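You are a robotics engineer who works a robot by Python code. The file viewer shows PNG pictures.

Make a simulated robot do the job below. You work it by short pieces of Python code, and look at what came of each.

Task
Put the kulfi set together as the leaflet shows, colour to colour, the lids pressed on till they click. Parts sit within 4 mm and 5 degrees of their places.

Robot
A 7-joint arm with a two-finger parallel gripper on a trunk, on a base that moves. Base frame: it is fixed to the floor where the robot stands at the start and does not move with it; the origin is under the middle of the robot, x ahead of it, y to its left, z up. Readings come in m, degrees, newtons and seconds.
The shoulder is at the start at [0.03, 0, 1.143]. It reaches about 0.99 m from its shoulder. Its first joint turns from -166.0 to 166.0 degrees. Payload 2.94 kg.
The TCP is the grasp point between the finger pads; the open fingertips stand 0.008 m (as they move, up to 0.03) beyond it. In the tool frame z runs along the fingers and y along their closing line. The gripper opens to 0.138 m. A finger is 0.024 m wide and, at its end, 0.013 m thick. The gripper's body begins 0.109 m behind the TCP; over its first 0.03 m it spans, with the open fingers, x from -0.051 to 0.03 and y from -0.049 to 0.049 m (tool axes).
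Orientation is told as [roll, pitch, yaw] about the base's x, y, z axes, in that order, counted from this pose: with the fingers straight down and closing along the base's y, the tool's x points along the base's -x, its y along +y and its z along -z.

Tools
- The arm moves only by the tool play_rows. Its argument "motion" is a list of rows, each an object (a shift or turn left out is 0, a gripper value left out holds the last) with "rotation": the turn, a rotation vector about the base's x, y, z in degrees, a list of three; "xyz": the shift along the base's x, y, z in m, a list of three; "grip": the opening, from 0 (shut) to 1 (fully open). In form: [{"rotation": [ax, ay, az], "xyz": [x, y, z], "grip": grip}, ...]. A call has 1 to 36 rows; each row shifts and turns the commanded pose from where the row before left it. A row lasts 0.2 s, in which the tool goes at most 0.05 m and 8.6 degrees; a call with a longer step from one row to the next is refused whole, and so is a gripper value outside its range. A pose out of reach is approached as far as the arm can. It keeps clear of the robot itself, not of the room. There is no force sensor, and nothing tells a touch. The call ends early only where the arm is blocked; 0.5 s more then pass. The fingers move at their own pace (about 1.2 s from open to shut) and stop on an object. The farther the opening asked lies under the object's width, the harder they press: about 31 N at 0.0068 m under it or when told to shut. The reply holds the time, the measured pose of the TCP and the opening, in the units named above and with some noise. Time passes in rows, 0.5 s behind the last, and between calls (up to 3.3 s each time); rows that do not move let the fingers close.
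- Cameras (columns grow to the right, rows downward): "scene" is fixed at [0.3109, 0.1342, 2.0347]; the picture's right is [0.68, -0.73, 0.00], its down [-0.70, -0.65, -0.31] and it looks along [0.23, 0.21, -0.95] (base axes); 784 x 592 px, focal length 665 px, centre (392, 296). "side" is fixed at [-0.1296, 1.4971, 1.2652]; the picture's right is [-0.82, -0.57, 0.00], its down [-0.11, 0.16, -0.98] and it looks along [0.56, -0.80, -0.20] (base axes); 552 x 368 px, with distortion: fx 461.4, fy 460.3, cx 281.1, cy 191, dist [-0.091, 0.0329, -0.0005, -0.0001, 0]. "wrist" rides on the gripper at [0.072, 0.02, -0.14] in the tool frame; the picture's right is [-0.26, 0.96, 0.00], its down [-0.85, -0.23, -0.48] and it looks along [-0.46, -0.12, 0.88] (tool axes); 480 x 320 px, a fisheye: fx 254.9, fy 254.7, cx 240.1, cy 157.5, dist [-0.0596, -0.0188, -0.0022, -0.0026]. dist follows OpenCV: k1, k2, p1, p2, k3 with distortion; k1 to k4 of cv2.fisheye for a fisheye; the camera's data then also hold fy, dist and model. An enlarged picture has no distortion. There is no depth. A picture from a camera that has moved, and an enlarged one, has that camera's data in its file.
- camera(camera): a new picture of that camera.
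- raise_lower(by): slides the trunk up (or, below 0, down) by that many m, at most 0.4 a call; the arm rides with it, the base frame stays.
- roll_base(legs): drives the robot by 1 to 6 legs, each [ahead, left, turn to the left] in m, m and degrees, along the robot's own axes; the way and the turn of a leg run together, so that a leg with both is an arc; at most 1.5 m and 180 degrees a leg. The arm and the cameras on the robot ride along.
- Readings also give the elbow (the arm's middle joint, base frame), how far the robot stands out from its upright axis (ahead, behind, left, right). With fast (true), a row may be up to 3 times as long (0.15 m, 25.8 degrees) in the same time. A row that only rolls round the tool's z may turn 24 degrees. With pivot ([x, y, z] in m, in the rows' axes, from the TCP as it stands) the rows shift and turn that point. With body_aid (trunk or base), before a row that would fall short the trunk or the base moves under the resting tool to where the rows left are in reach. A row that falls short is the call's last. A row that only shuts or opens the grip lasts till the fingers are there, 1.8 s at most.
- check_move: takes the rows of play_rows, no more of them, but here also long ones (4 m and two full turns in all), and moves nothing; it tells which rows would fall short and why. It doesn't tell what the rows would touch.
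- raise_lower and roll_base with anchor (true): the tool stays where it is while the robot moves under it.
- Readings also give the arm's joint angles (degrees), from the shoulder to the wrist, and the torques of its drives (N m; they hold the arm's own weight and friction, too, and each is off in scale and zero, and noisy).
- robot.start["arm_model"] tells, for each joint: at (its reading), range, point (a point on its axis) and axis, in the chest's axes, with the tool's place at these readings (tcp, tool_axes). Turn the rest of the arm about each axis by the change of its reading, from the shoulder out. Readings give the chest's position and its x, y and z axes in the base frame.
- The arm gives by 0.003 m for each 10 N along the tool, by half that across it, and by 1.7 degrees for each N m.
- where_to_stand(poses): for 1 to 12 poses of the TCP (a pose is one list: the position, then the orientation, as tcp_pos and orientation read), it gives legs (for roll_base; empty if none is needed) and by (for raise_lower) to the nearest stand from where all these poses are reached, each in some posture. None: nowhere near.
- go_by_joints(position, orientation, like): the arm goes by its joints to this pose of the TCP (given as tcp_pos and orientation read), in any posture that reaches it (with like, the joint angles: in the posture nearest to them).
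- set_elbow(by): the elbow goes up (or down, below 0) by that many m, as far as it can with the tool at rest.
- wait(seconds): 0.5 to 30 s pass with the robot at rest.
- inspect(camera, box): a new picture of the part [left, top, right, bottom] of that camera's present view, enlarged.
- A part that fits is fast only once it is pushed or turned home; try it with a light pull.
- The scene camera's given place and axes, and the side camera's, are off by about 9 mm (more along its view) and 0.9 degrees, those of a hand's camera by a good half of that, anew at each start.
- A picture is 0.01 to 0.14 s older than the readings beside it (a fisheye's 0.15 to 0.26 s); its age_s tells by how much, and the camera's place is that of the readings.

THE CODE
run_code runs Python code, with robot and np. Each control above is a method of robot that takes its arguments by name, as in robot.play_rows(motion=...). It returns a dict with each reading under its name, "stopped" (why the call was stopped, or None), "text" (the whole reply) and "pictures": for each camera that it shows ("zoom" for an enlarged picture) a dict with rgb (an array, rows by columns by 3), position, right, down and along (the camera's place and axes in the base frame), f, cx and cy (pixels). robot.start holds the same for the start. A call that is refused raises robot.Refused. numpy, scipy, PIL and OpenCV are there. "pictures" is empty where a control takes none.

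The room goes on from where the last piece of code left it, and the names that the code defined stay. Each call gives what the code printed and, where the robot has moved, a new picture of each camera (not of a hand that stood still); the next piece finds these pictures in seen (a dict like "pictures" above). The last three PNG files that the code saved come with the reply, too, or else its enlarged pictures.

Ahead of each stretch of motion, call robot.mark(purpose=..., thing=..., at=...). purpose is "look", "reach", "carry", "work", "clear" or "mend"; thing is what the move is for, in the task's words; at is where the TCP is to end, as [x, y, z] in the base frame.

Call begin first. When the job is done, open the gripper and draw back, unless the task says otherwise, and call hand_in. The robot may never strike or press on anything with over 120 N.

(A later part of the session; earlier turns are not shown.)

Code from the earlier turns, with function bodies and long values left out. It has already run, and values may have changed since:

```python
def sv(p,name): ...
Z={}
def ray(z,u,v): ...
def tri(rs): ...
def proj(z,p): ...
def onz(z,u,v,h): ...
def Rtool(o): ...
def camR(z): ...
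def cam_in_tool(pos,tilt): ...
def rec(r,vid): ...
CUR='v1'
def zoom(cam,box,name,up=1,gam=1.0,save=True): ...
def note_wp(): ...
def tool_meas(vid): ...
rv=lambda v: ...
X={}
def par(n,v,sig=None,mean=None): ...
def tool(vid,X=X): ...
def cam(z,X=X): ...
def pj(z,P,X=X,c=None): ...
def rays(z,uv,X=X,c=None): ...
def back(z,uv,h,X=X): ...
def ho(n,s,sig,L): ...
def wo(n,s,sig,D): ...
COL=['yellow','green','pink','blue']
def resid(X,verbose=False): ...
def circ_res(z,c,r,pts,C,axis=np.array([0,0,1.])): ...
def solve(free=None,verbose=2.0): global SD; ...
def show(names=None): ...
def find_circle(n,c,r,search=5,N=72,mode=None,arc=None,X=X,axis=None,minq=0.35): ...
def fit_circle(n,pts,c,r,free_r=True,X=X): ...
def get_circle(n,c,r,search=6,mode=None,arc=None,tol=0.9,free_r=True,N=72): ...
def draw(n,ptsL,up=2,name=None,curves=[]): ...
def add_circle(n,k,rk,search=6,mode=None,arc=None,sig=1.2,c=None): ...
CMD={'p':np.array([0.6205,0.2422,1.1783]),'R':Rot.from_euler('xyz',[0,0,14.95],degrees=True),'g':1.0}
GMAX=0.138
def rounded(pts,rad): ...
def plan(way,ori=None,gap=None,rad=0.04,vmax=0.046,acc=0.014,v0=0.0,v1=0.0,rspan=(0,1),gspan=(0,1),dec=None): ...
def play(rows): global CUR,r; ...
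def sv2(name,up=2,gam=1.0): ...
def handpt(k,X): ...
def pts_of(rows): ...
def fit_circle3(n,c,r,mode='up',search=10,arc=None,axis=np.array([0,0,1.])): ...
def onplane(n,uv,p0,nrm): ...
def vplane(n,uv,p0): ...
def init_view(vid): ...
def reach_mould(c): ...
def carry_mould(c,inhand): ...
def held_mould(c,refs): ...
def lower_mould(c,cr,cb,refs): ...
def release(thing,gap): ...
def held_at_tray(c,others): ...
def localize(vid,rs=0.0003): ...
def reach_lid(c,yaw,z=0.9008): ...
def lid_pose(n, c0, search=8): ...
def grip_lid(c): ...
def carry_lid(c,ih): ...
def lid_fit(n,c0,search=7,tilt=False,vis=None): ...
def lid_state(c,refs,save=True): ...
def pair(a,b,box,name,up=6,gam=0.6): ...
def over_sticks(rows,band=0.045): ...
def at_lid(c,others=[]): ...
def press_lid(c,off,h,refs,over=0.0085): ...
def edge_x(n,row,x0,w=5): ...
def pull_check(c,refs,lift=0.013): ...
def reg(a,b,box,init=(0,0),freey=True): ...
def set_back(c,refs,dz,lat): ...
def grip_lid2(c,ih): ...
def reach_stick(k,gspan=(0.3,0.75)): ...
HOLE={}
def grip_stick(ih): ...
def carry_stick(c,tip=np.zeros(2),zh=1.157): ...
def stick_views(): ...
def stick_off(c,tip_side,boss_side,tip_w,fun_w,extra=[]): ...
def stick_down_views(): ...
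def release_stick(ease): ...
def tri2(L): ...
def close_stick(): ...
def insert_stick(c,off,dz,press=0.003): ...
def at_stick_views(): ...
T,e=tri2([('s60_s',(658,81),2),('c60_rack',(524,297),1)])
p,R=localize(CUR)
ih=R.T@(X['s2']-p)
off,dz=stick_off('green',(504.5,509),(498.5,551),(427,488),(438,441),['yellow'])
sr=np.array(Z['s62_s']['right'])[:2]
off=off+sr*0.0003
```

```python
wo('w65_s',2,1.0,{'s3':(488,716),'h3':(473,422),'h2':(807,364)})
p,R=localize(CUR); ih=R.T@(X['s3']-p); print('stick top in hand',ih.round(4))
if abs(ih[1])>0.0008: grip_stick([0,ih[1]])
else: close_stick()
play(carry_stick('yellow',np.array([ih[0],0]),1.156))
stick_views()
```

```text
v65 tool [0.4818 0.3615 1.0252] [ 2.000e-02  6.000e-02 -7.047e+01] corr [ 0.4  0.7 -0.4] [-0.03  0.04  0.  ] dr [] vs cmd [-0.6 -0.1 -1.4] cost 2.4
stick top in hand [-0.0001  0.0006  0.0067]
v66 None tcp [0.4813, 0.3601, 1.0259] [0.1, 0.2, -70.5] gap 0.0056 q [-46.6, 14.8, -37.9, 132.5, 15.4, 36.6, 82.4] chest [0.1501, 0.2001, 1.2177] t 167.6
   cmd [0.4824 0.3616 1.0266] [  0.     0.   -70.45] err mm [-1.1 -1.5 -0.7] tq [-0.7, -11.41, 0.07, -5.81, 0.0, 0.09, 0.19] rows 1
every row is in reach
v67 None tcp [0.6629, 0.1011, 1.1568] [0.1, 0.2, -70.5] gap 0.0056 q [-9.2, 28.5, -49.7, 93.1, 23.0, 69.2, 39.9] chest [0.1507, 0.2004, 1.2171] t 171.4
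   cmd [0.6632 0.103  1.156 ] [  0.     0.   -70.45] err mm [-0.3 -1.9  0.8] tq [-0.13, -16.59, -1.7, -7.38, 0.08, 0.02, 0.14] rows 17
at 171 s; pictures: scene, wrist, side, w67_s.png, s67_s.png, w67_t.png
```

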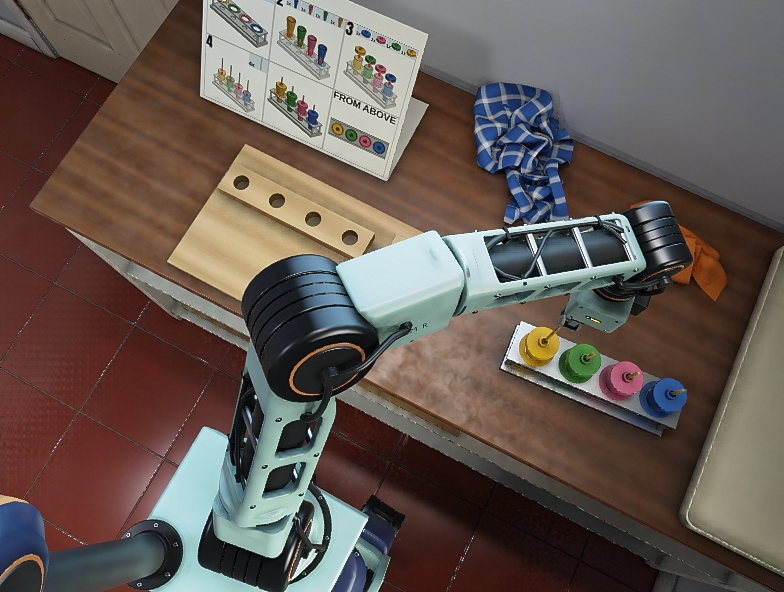

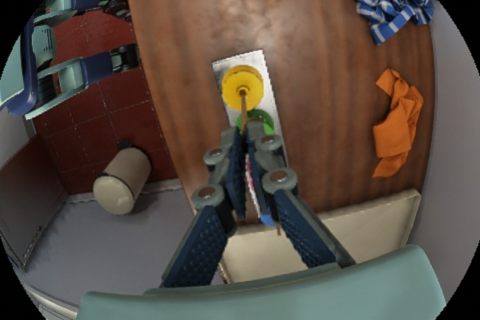

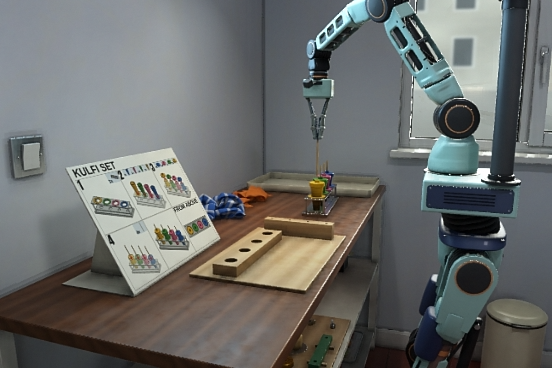

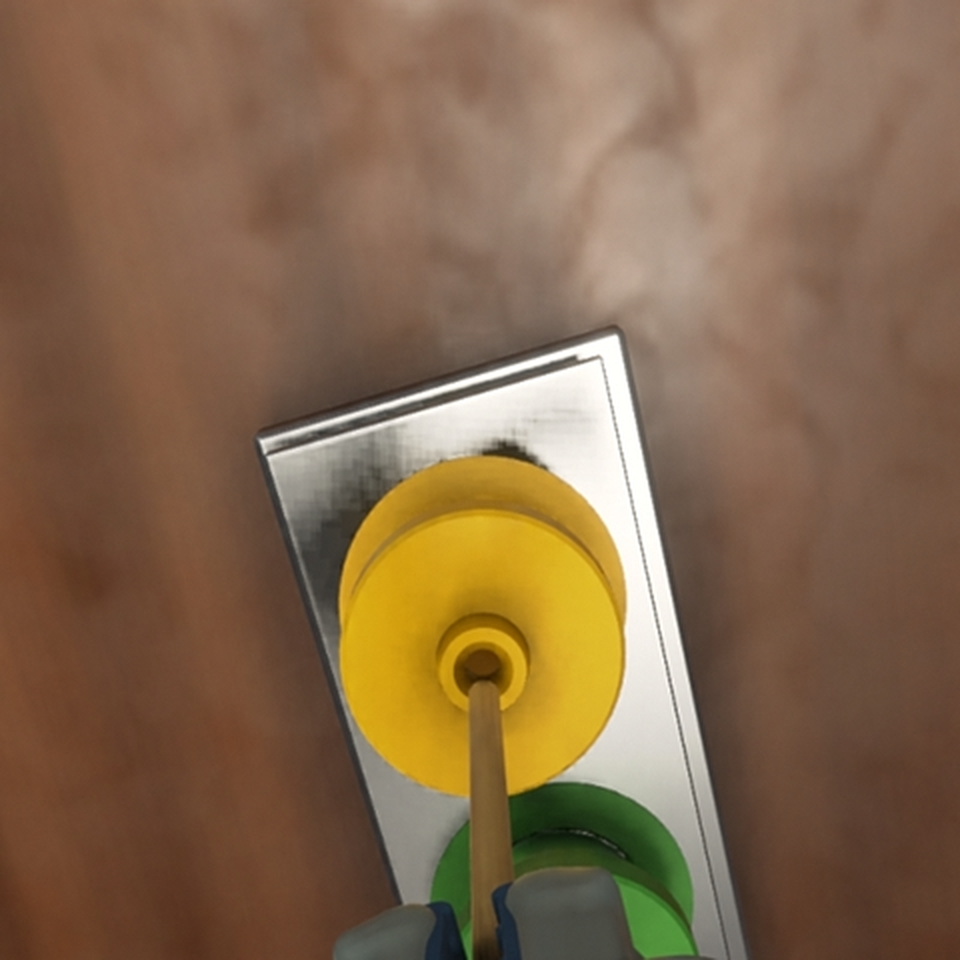

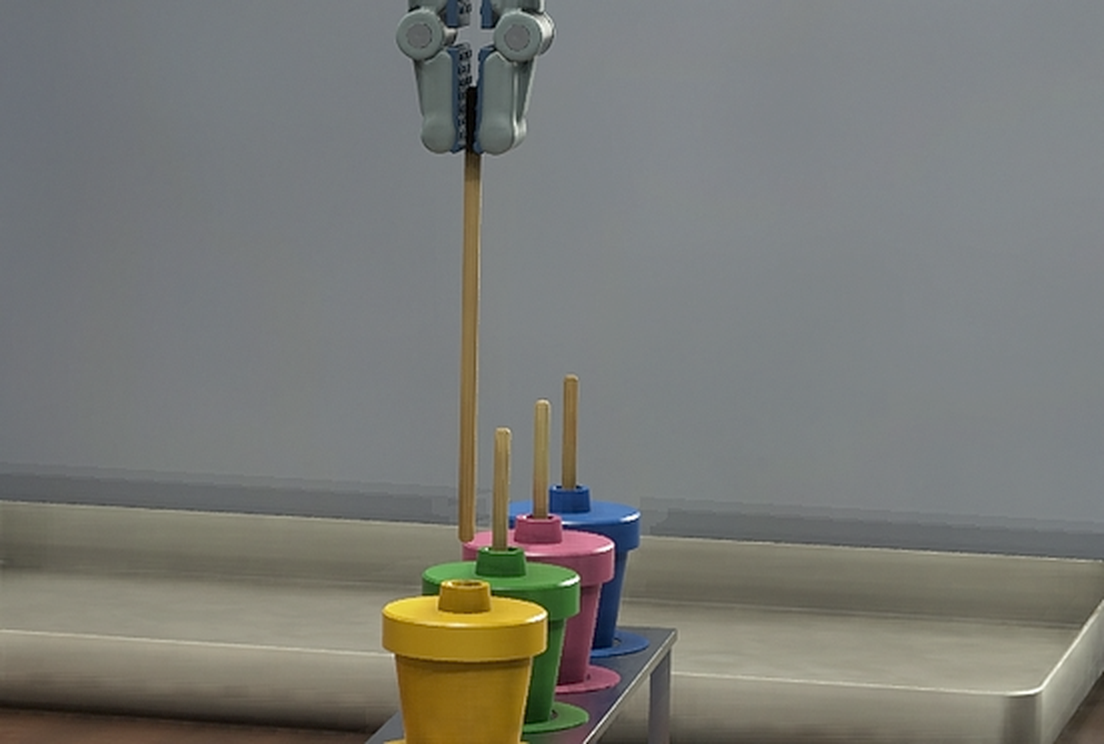

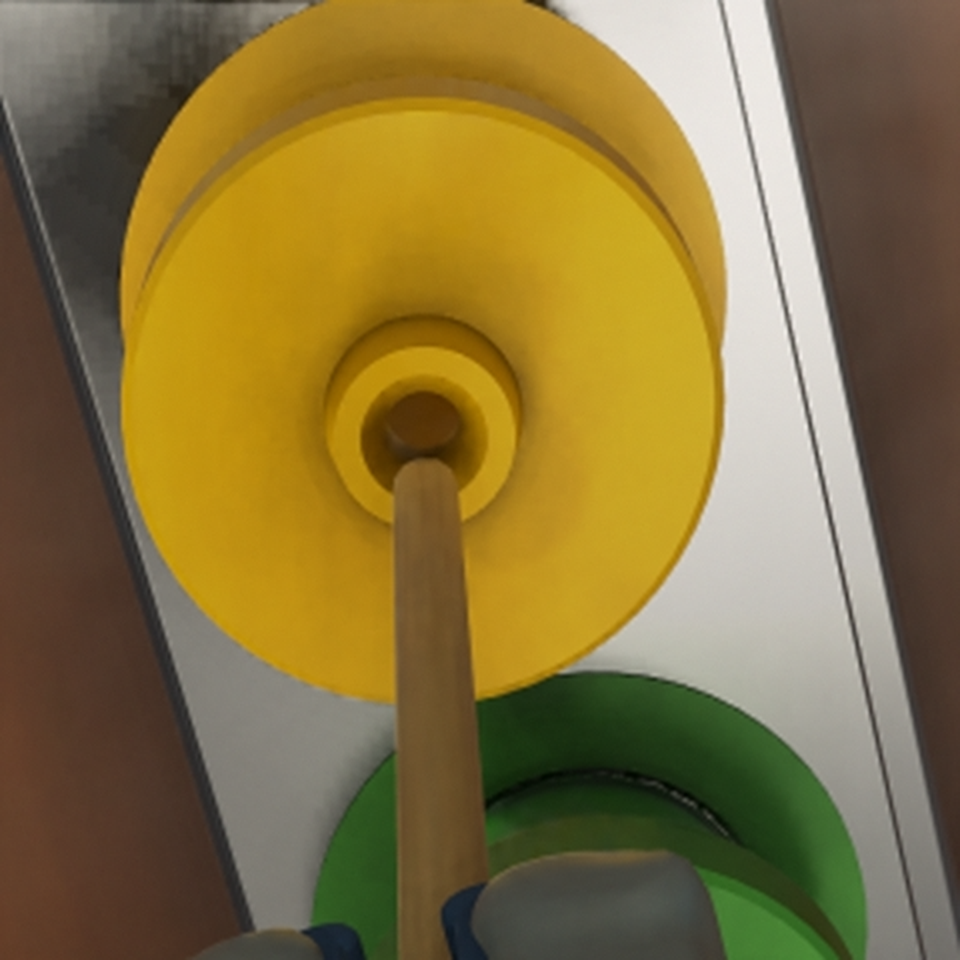

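```python
off,dz=stick_off('yellow',(466.5,542),(464,584),(426,489),(424,435))
insert_stick('yellow',off*0.5,dz)
```

```text
v67 tool [0.6626 0.1027 1.156 ] [  0.09   0.08 -70.4 ] corr [0.2 0.  0. ] [ 0.   -0.02 -0.  ] dr [] vs cmd [-0.6 -0.4  0. ] cost 0.1
tip above boss 14.1 side lateral 0.61 wrist offset [-0.01 -0.75] -> along side right 0.44 tip in hand [-9.000e-04  1.000e-04  1.563e-01]
v68 None tcp [0.6646, 0.1032, 1.0334] [0.2, 0.1, -70.5] gap 0.0056 q [-5.3, 37.8, -43.9, 101.4, 31.9, 53.9, 33.2] chest [0.15, 0.2002, 1.2189] t 174.7
   cmd [0.6632 0.1034 1.0308] [  0.     0.   -70.45] err mm [ 1.4 -0.2  2.6] tq [-0.63, -16.01, -1.23, -4.36, -0.02, 0.06, 0.22] rows 15
at 175 s; pictures: scene, wrist, side, s68_s.png, w68_s.png
```

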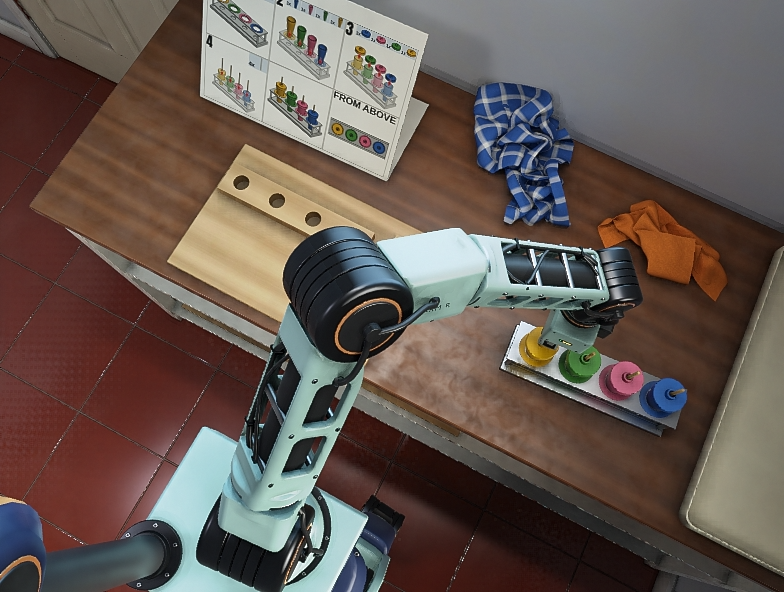

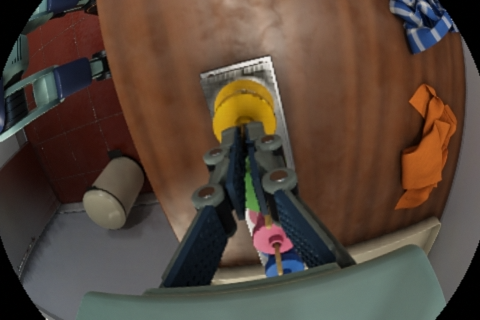

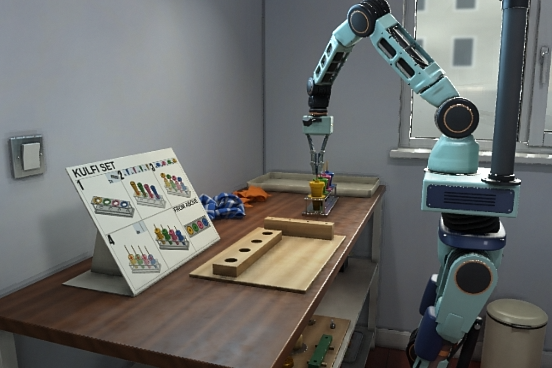

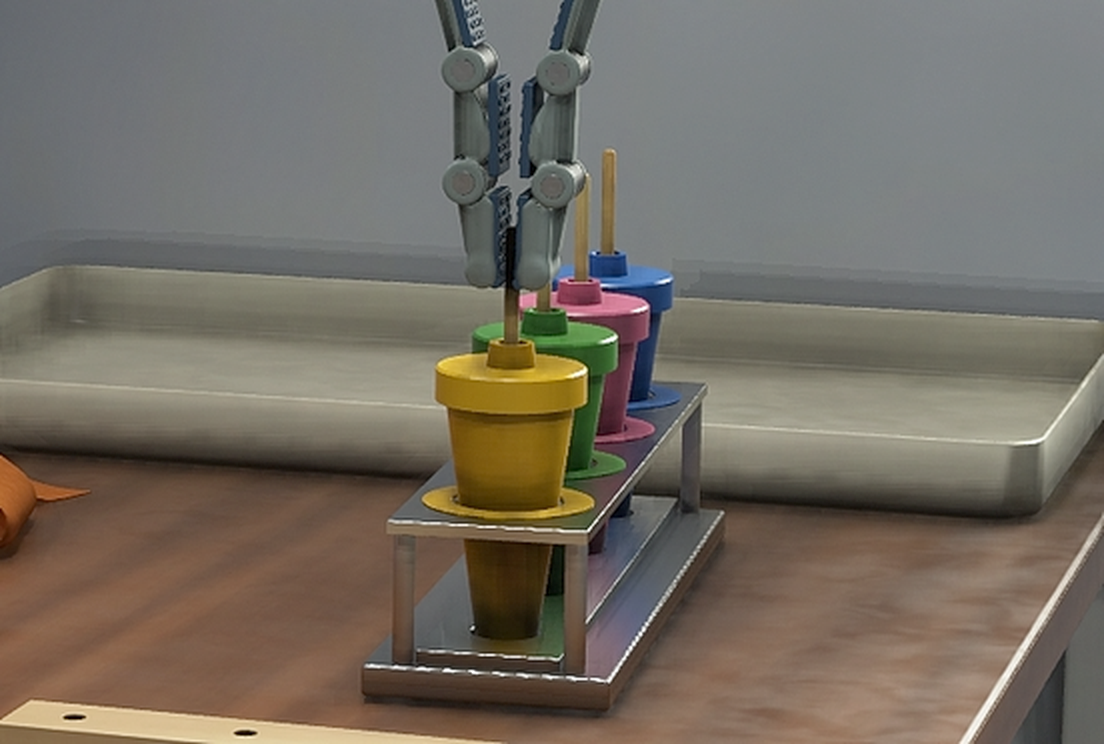

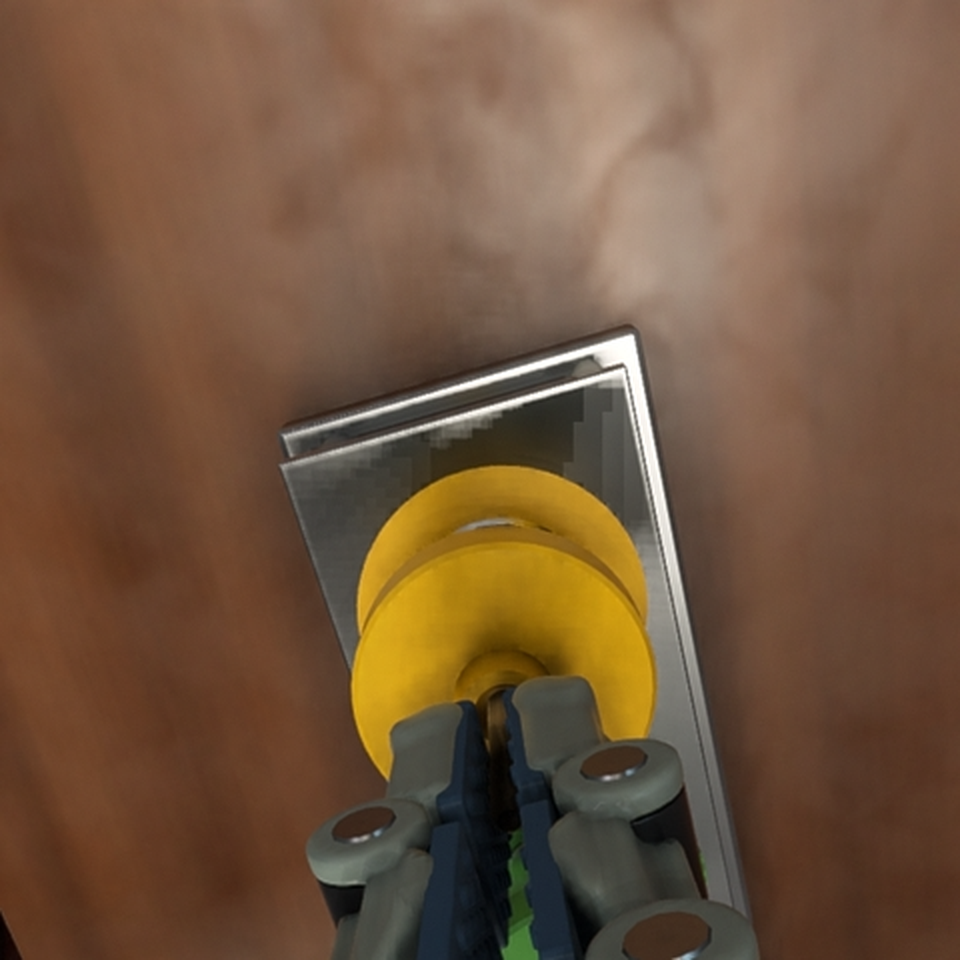

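```python
release_stick(0.0022)
p0=CMD['p'].copy(); tgt=np.array([0.58,0.21,1.16])
rows=plan([[p0[0],p0[1],1.12],tgt],None,0.138,rad=0.04,gspan=(0.15,1.0),dec=0.008)
print(robot.check_move(motion=rows)['text'])
robot.mark(purpose='clear',thing='kulfi set',at=tgt.tolist())
play(rows); init_view(CUR)
zoom('scene',[505,315,705,430],'cF_rack'); zoom('side',[275,155,367,221],'sF_rack',2,0.8); zoom('wrist',[215,95,345,260],'wF',2);
```

```text
v69 None tcp [0.6632, 0.105, 1.0318] [0.2, -0.1, -70.4] gap 0.0242 q [-5.5, 37.7, -43.9, 101.6, 31.9, 53.6, 33.3] chest [0.1511, 0.2004, 1.2185] t 175.4
   cmd [0.6632 0.1034 1.033 ] [  0.     0.   -70.45] err mm [-0.   1.6 -1.2] tq [-0.36, -18.75, -2.3, -6.7, -0.02, 0.23, 0.25] rows 2
every row is in reach
v70 None tcp [0.5801, 0.2101, 1.1604] [-0.2, -0.2, -70.6] gap 0.1379 q [-33.5, 11.0, -53.2, 112.0, 9.8, 61.7, 61.4] chest [0.1509, 0.2004, 1.2186] t 177.9
   cmd [0.58 0.21 1.16] [  0.     0.   -70.45] err mm [0.1 0.1 0.4] tq [-0.35, -9.77, 0.22, -8.11, 0.08, 0.22, 0.15] rows 10
at 178 s; pictures: scene, wrist, side, cF_rack.png, sF_rack.png, wF.png
```

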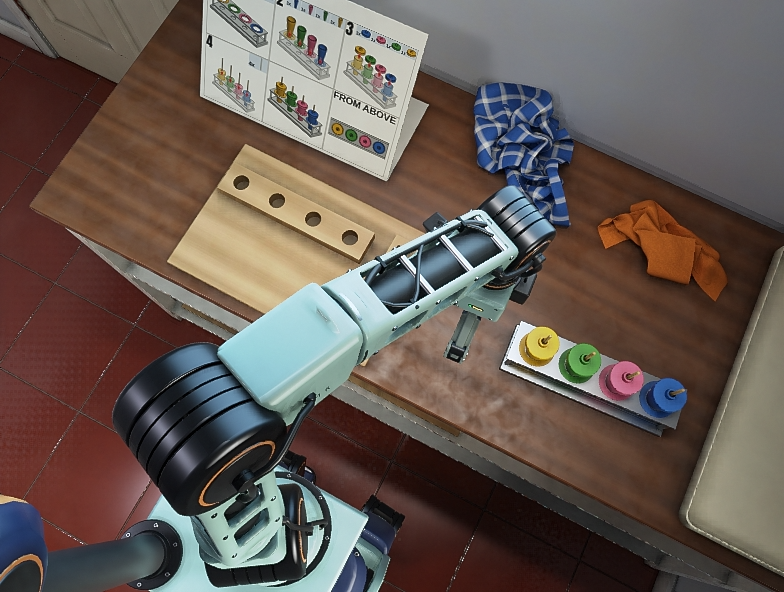

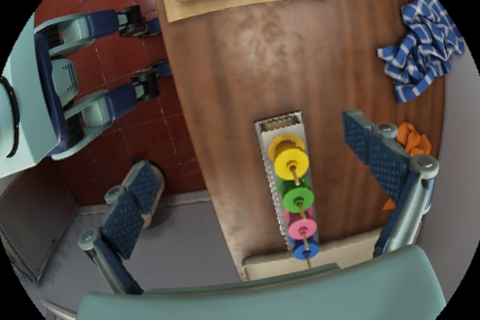

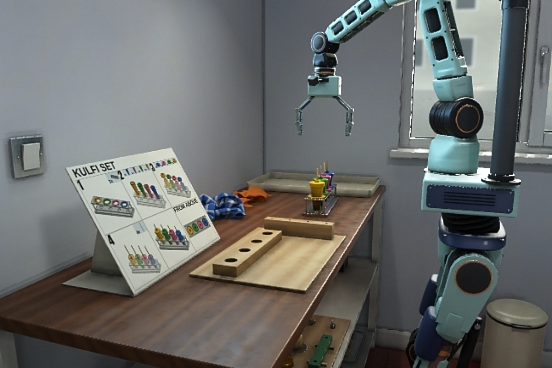

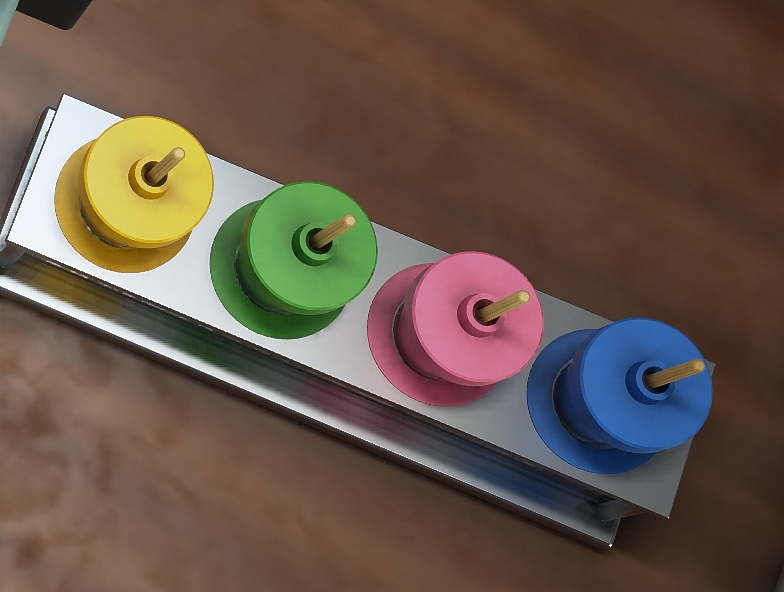

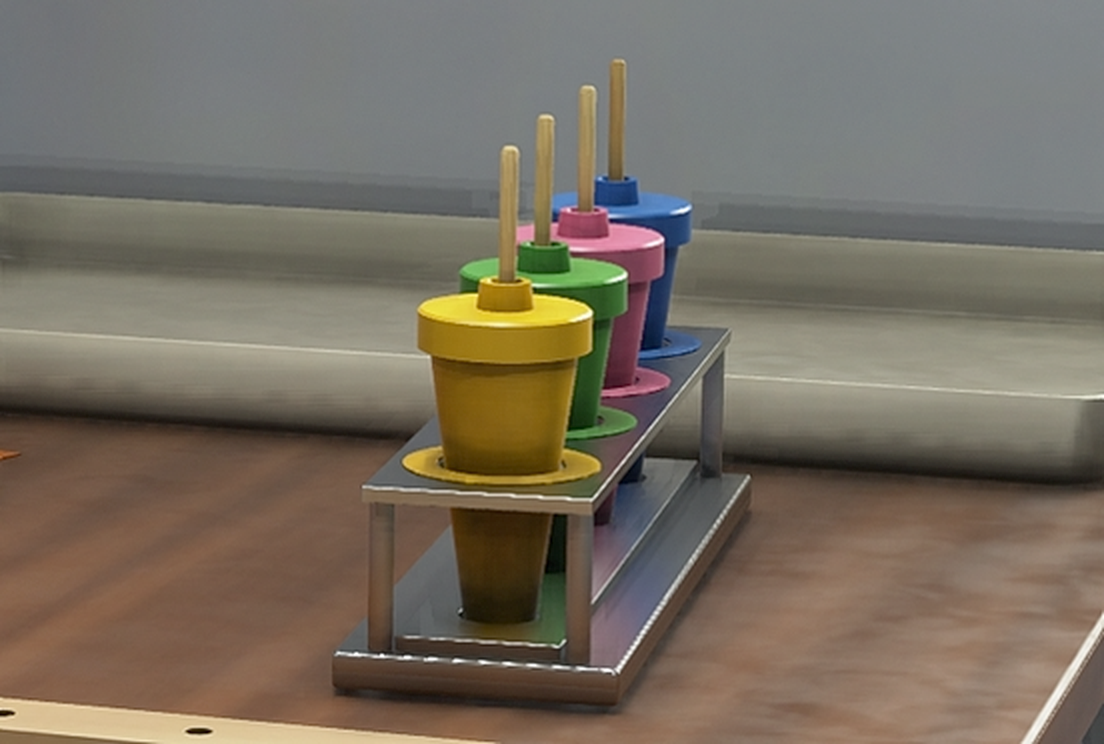

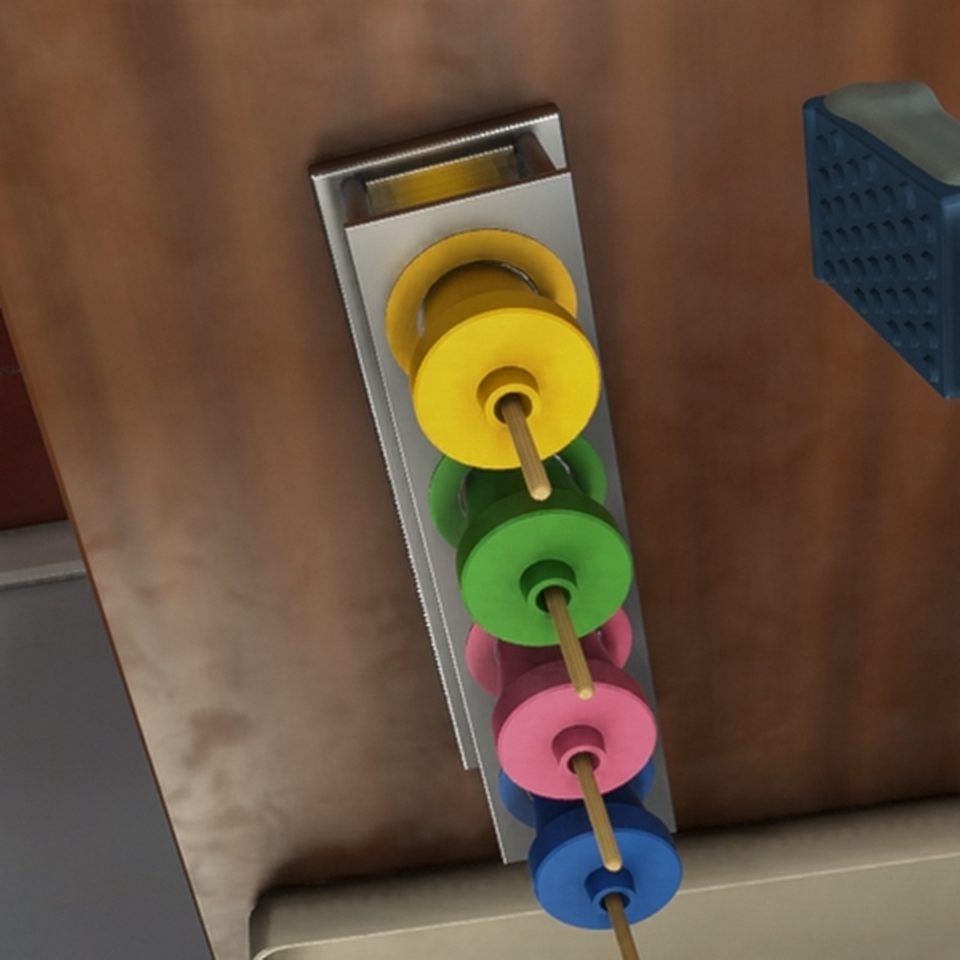

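```python
for c,st,ct,sb,cb in zip(COL,[(510,147),(545,115),(588,86),(618,60)],[(179,153),(349,220),(524,297),(698,366)],[(505,282),(544,246),(583,212),(617,180)],[(153,174),(318,241),(485,313),(652,381)]):
    T,e=tri2([('sF_rack',st,2),('cF_rack',ct,1)]); B,e2=tri2([('sF_rack',sb,2),('cF_rack',cb,1)])
    g=get_circle('cF_rack',X['r_'+c],0.031,5,'satdown',arc=(110,250),free_r=False)
    print(c,'stick top vs ring',((T-X['r_'+c])*1000).round(1),'lid boss vs ring',((B-X['r_'+c])*1000).round(1),'lean deg',round(np.degrees(np.arctan2(np.linalg.norm((T-B)[:2]),(T-B)[2])),1),'ring moved',((g[1]-X['r_'+c])*1000).round(1))
```

```text
yellow stick top vs ring [-1.100e+00  1.000e-01  1.005e+02] lid boss vs ring [-0.8  1.2 58.3] lean deg 1.5 ring moved [0.1 0.2 0. ]
green stick top vs ring [ -0.2   1.2 100.7] lid boss vs ring [-0.3  1.1 58. ] lean deg 0.3 ring moved [ 0.1 -0.   0. ]
pink stick top vs ring [ -1.3  -0.6 100.7] lid boss vs ring [-0.8  0.2 57.9] lean deg 1.3 ring moved [-0.1 -0.1  0. ]
blue stick top vs ring [ -0.5   0.9 100.5] lid boss vs ring [-1.   1.3 58.4] lean deg 0.9 ring moved [-0.1 -0.   0. ]
at 178 s; pictures: none, as the robot has not moved
```

Request:
hand_in()

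```text
Handed in.
```

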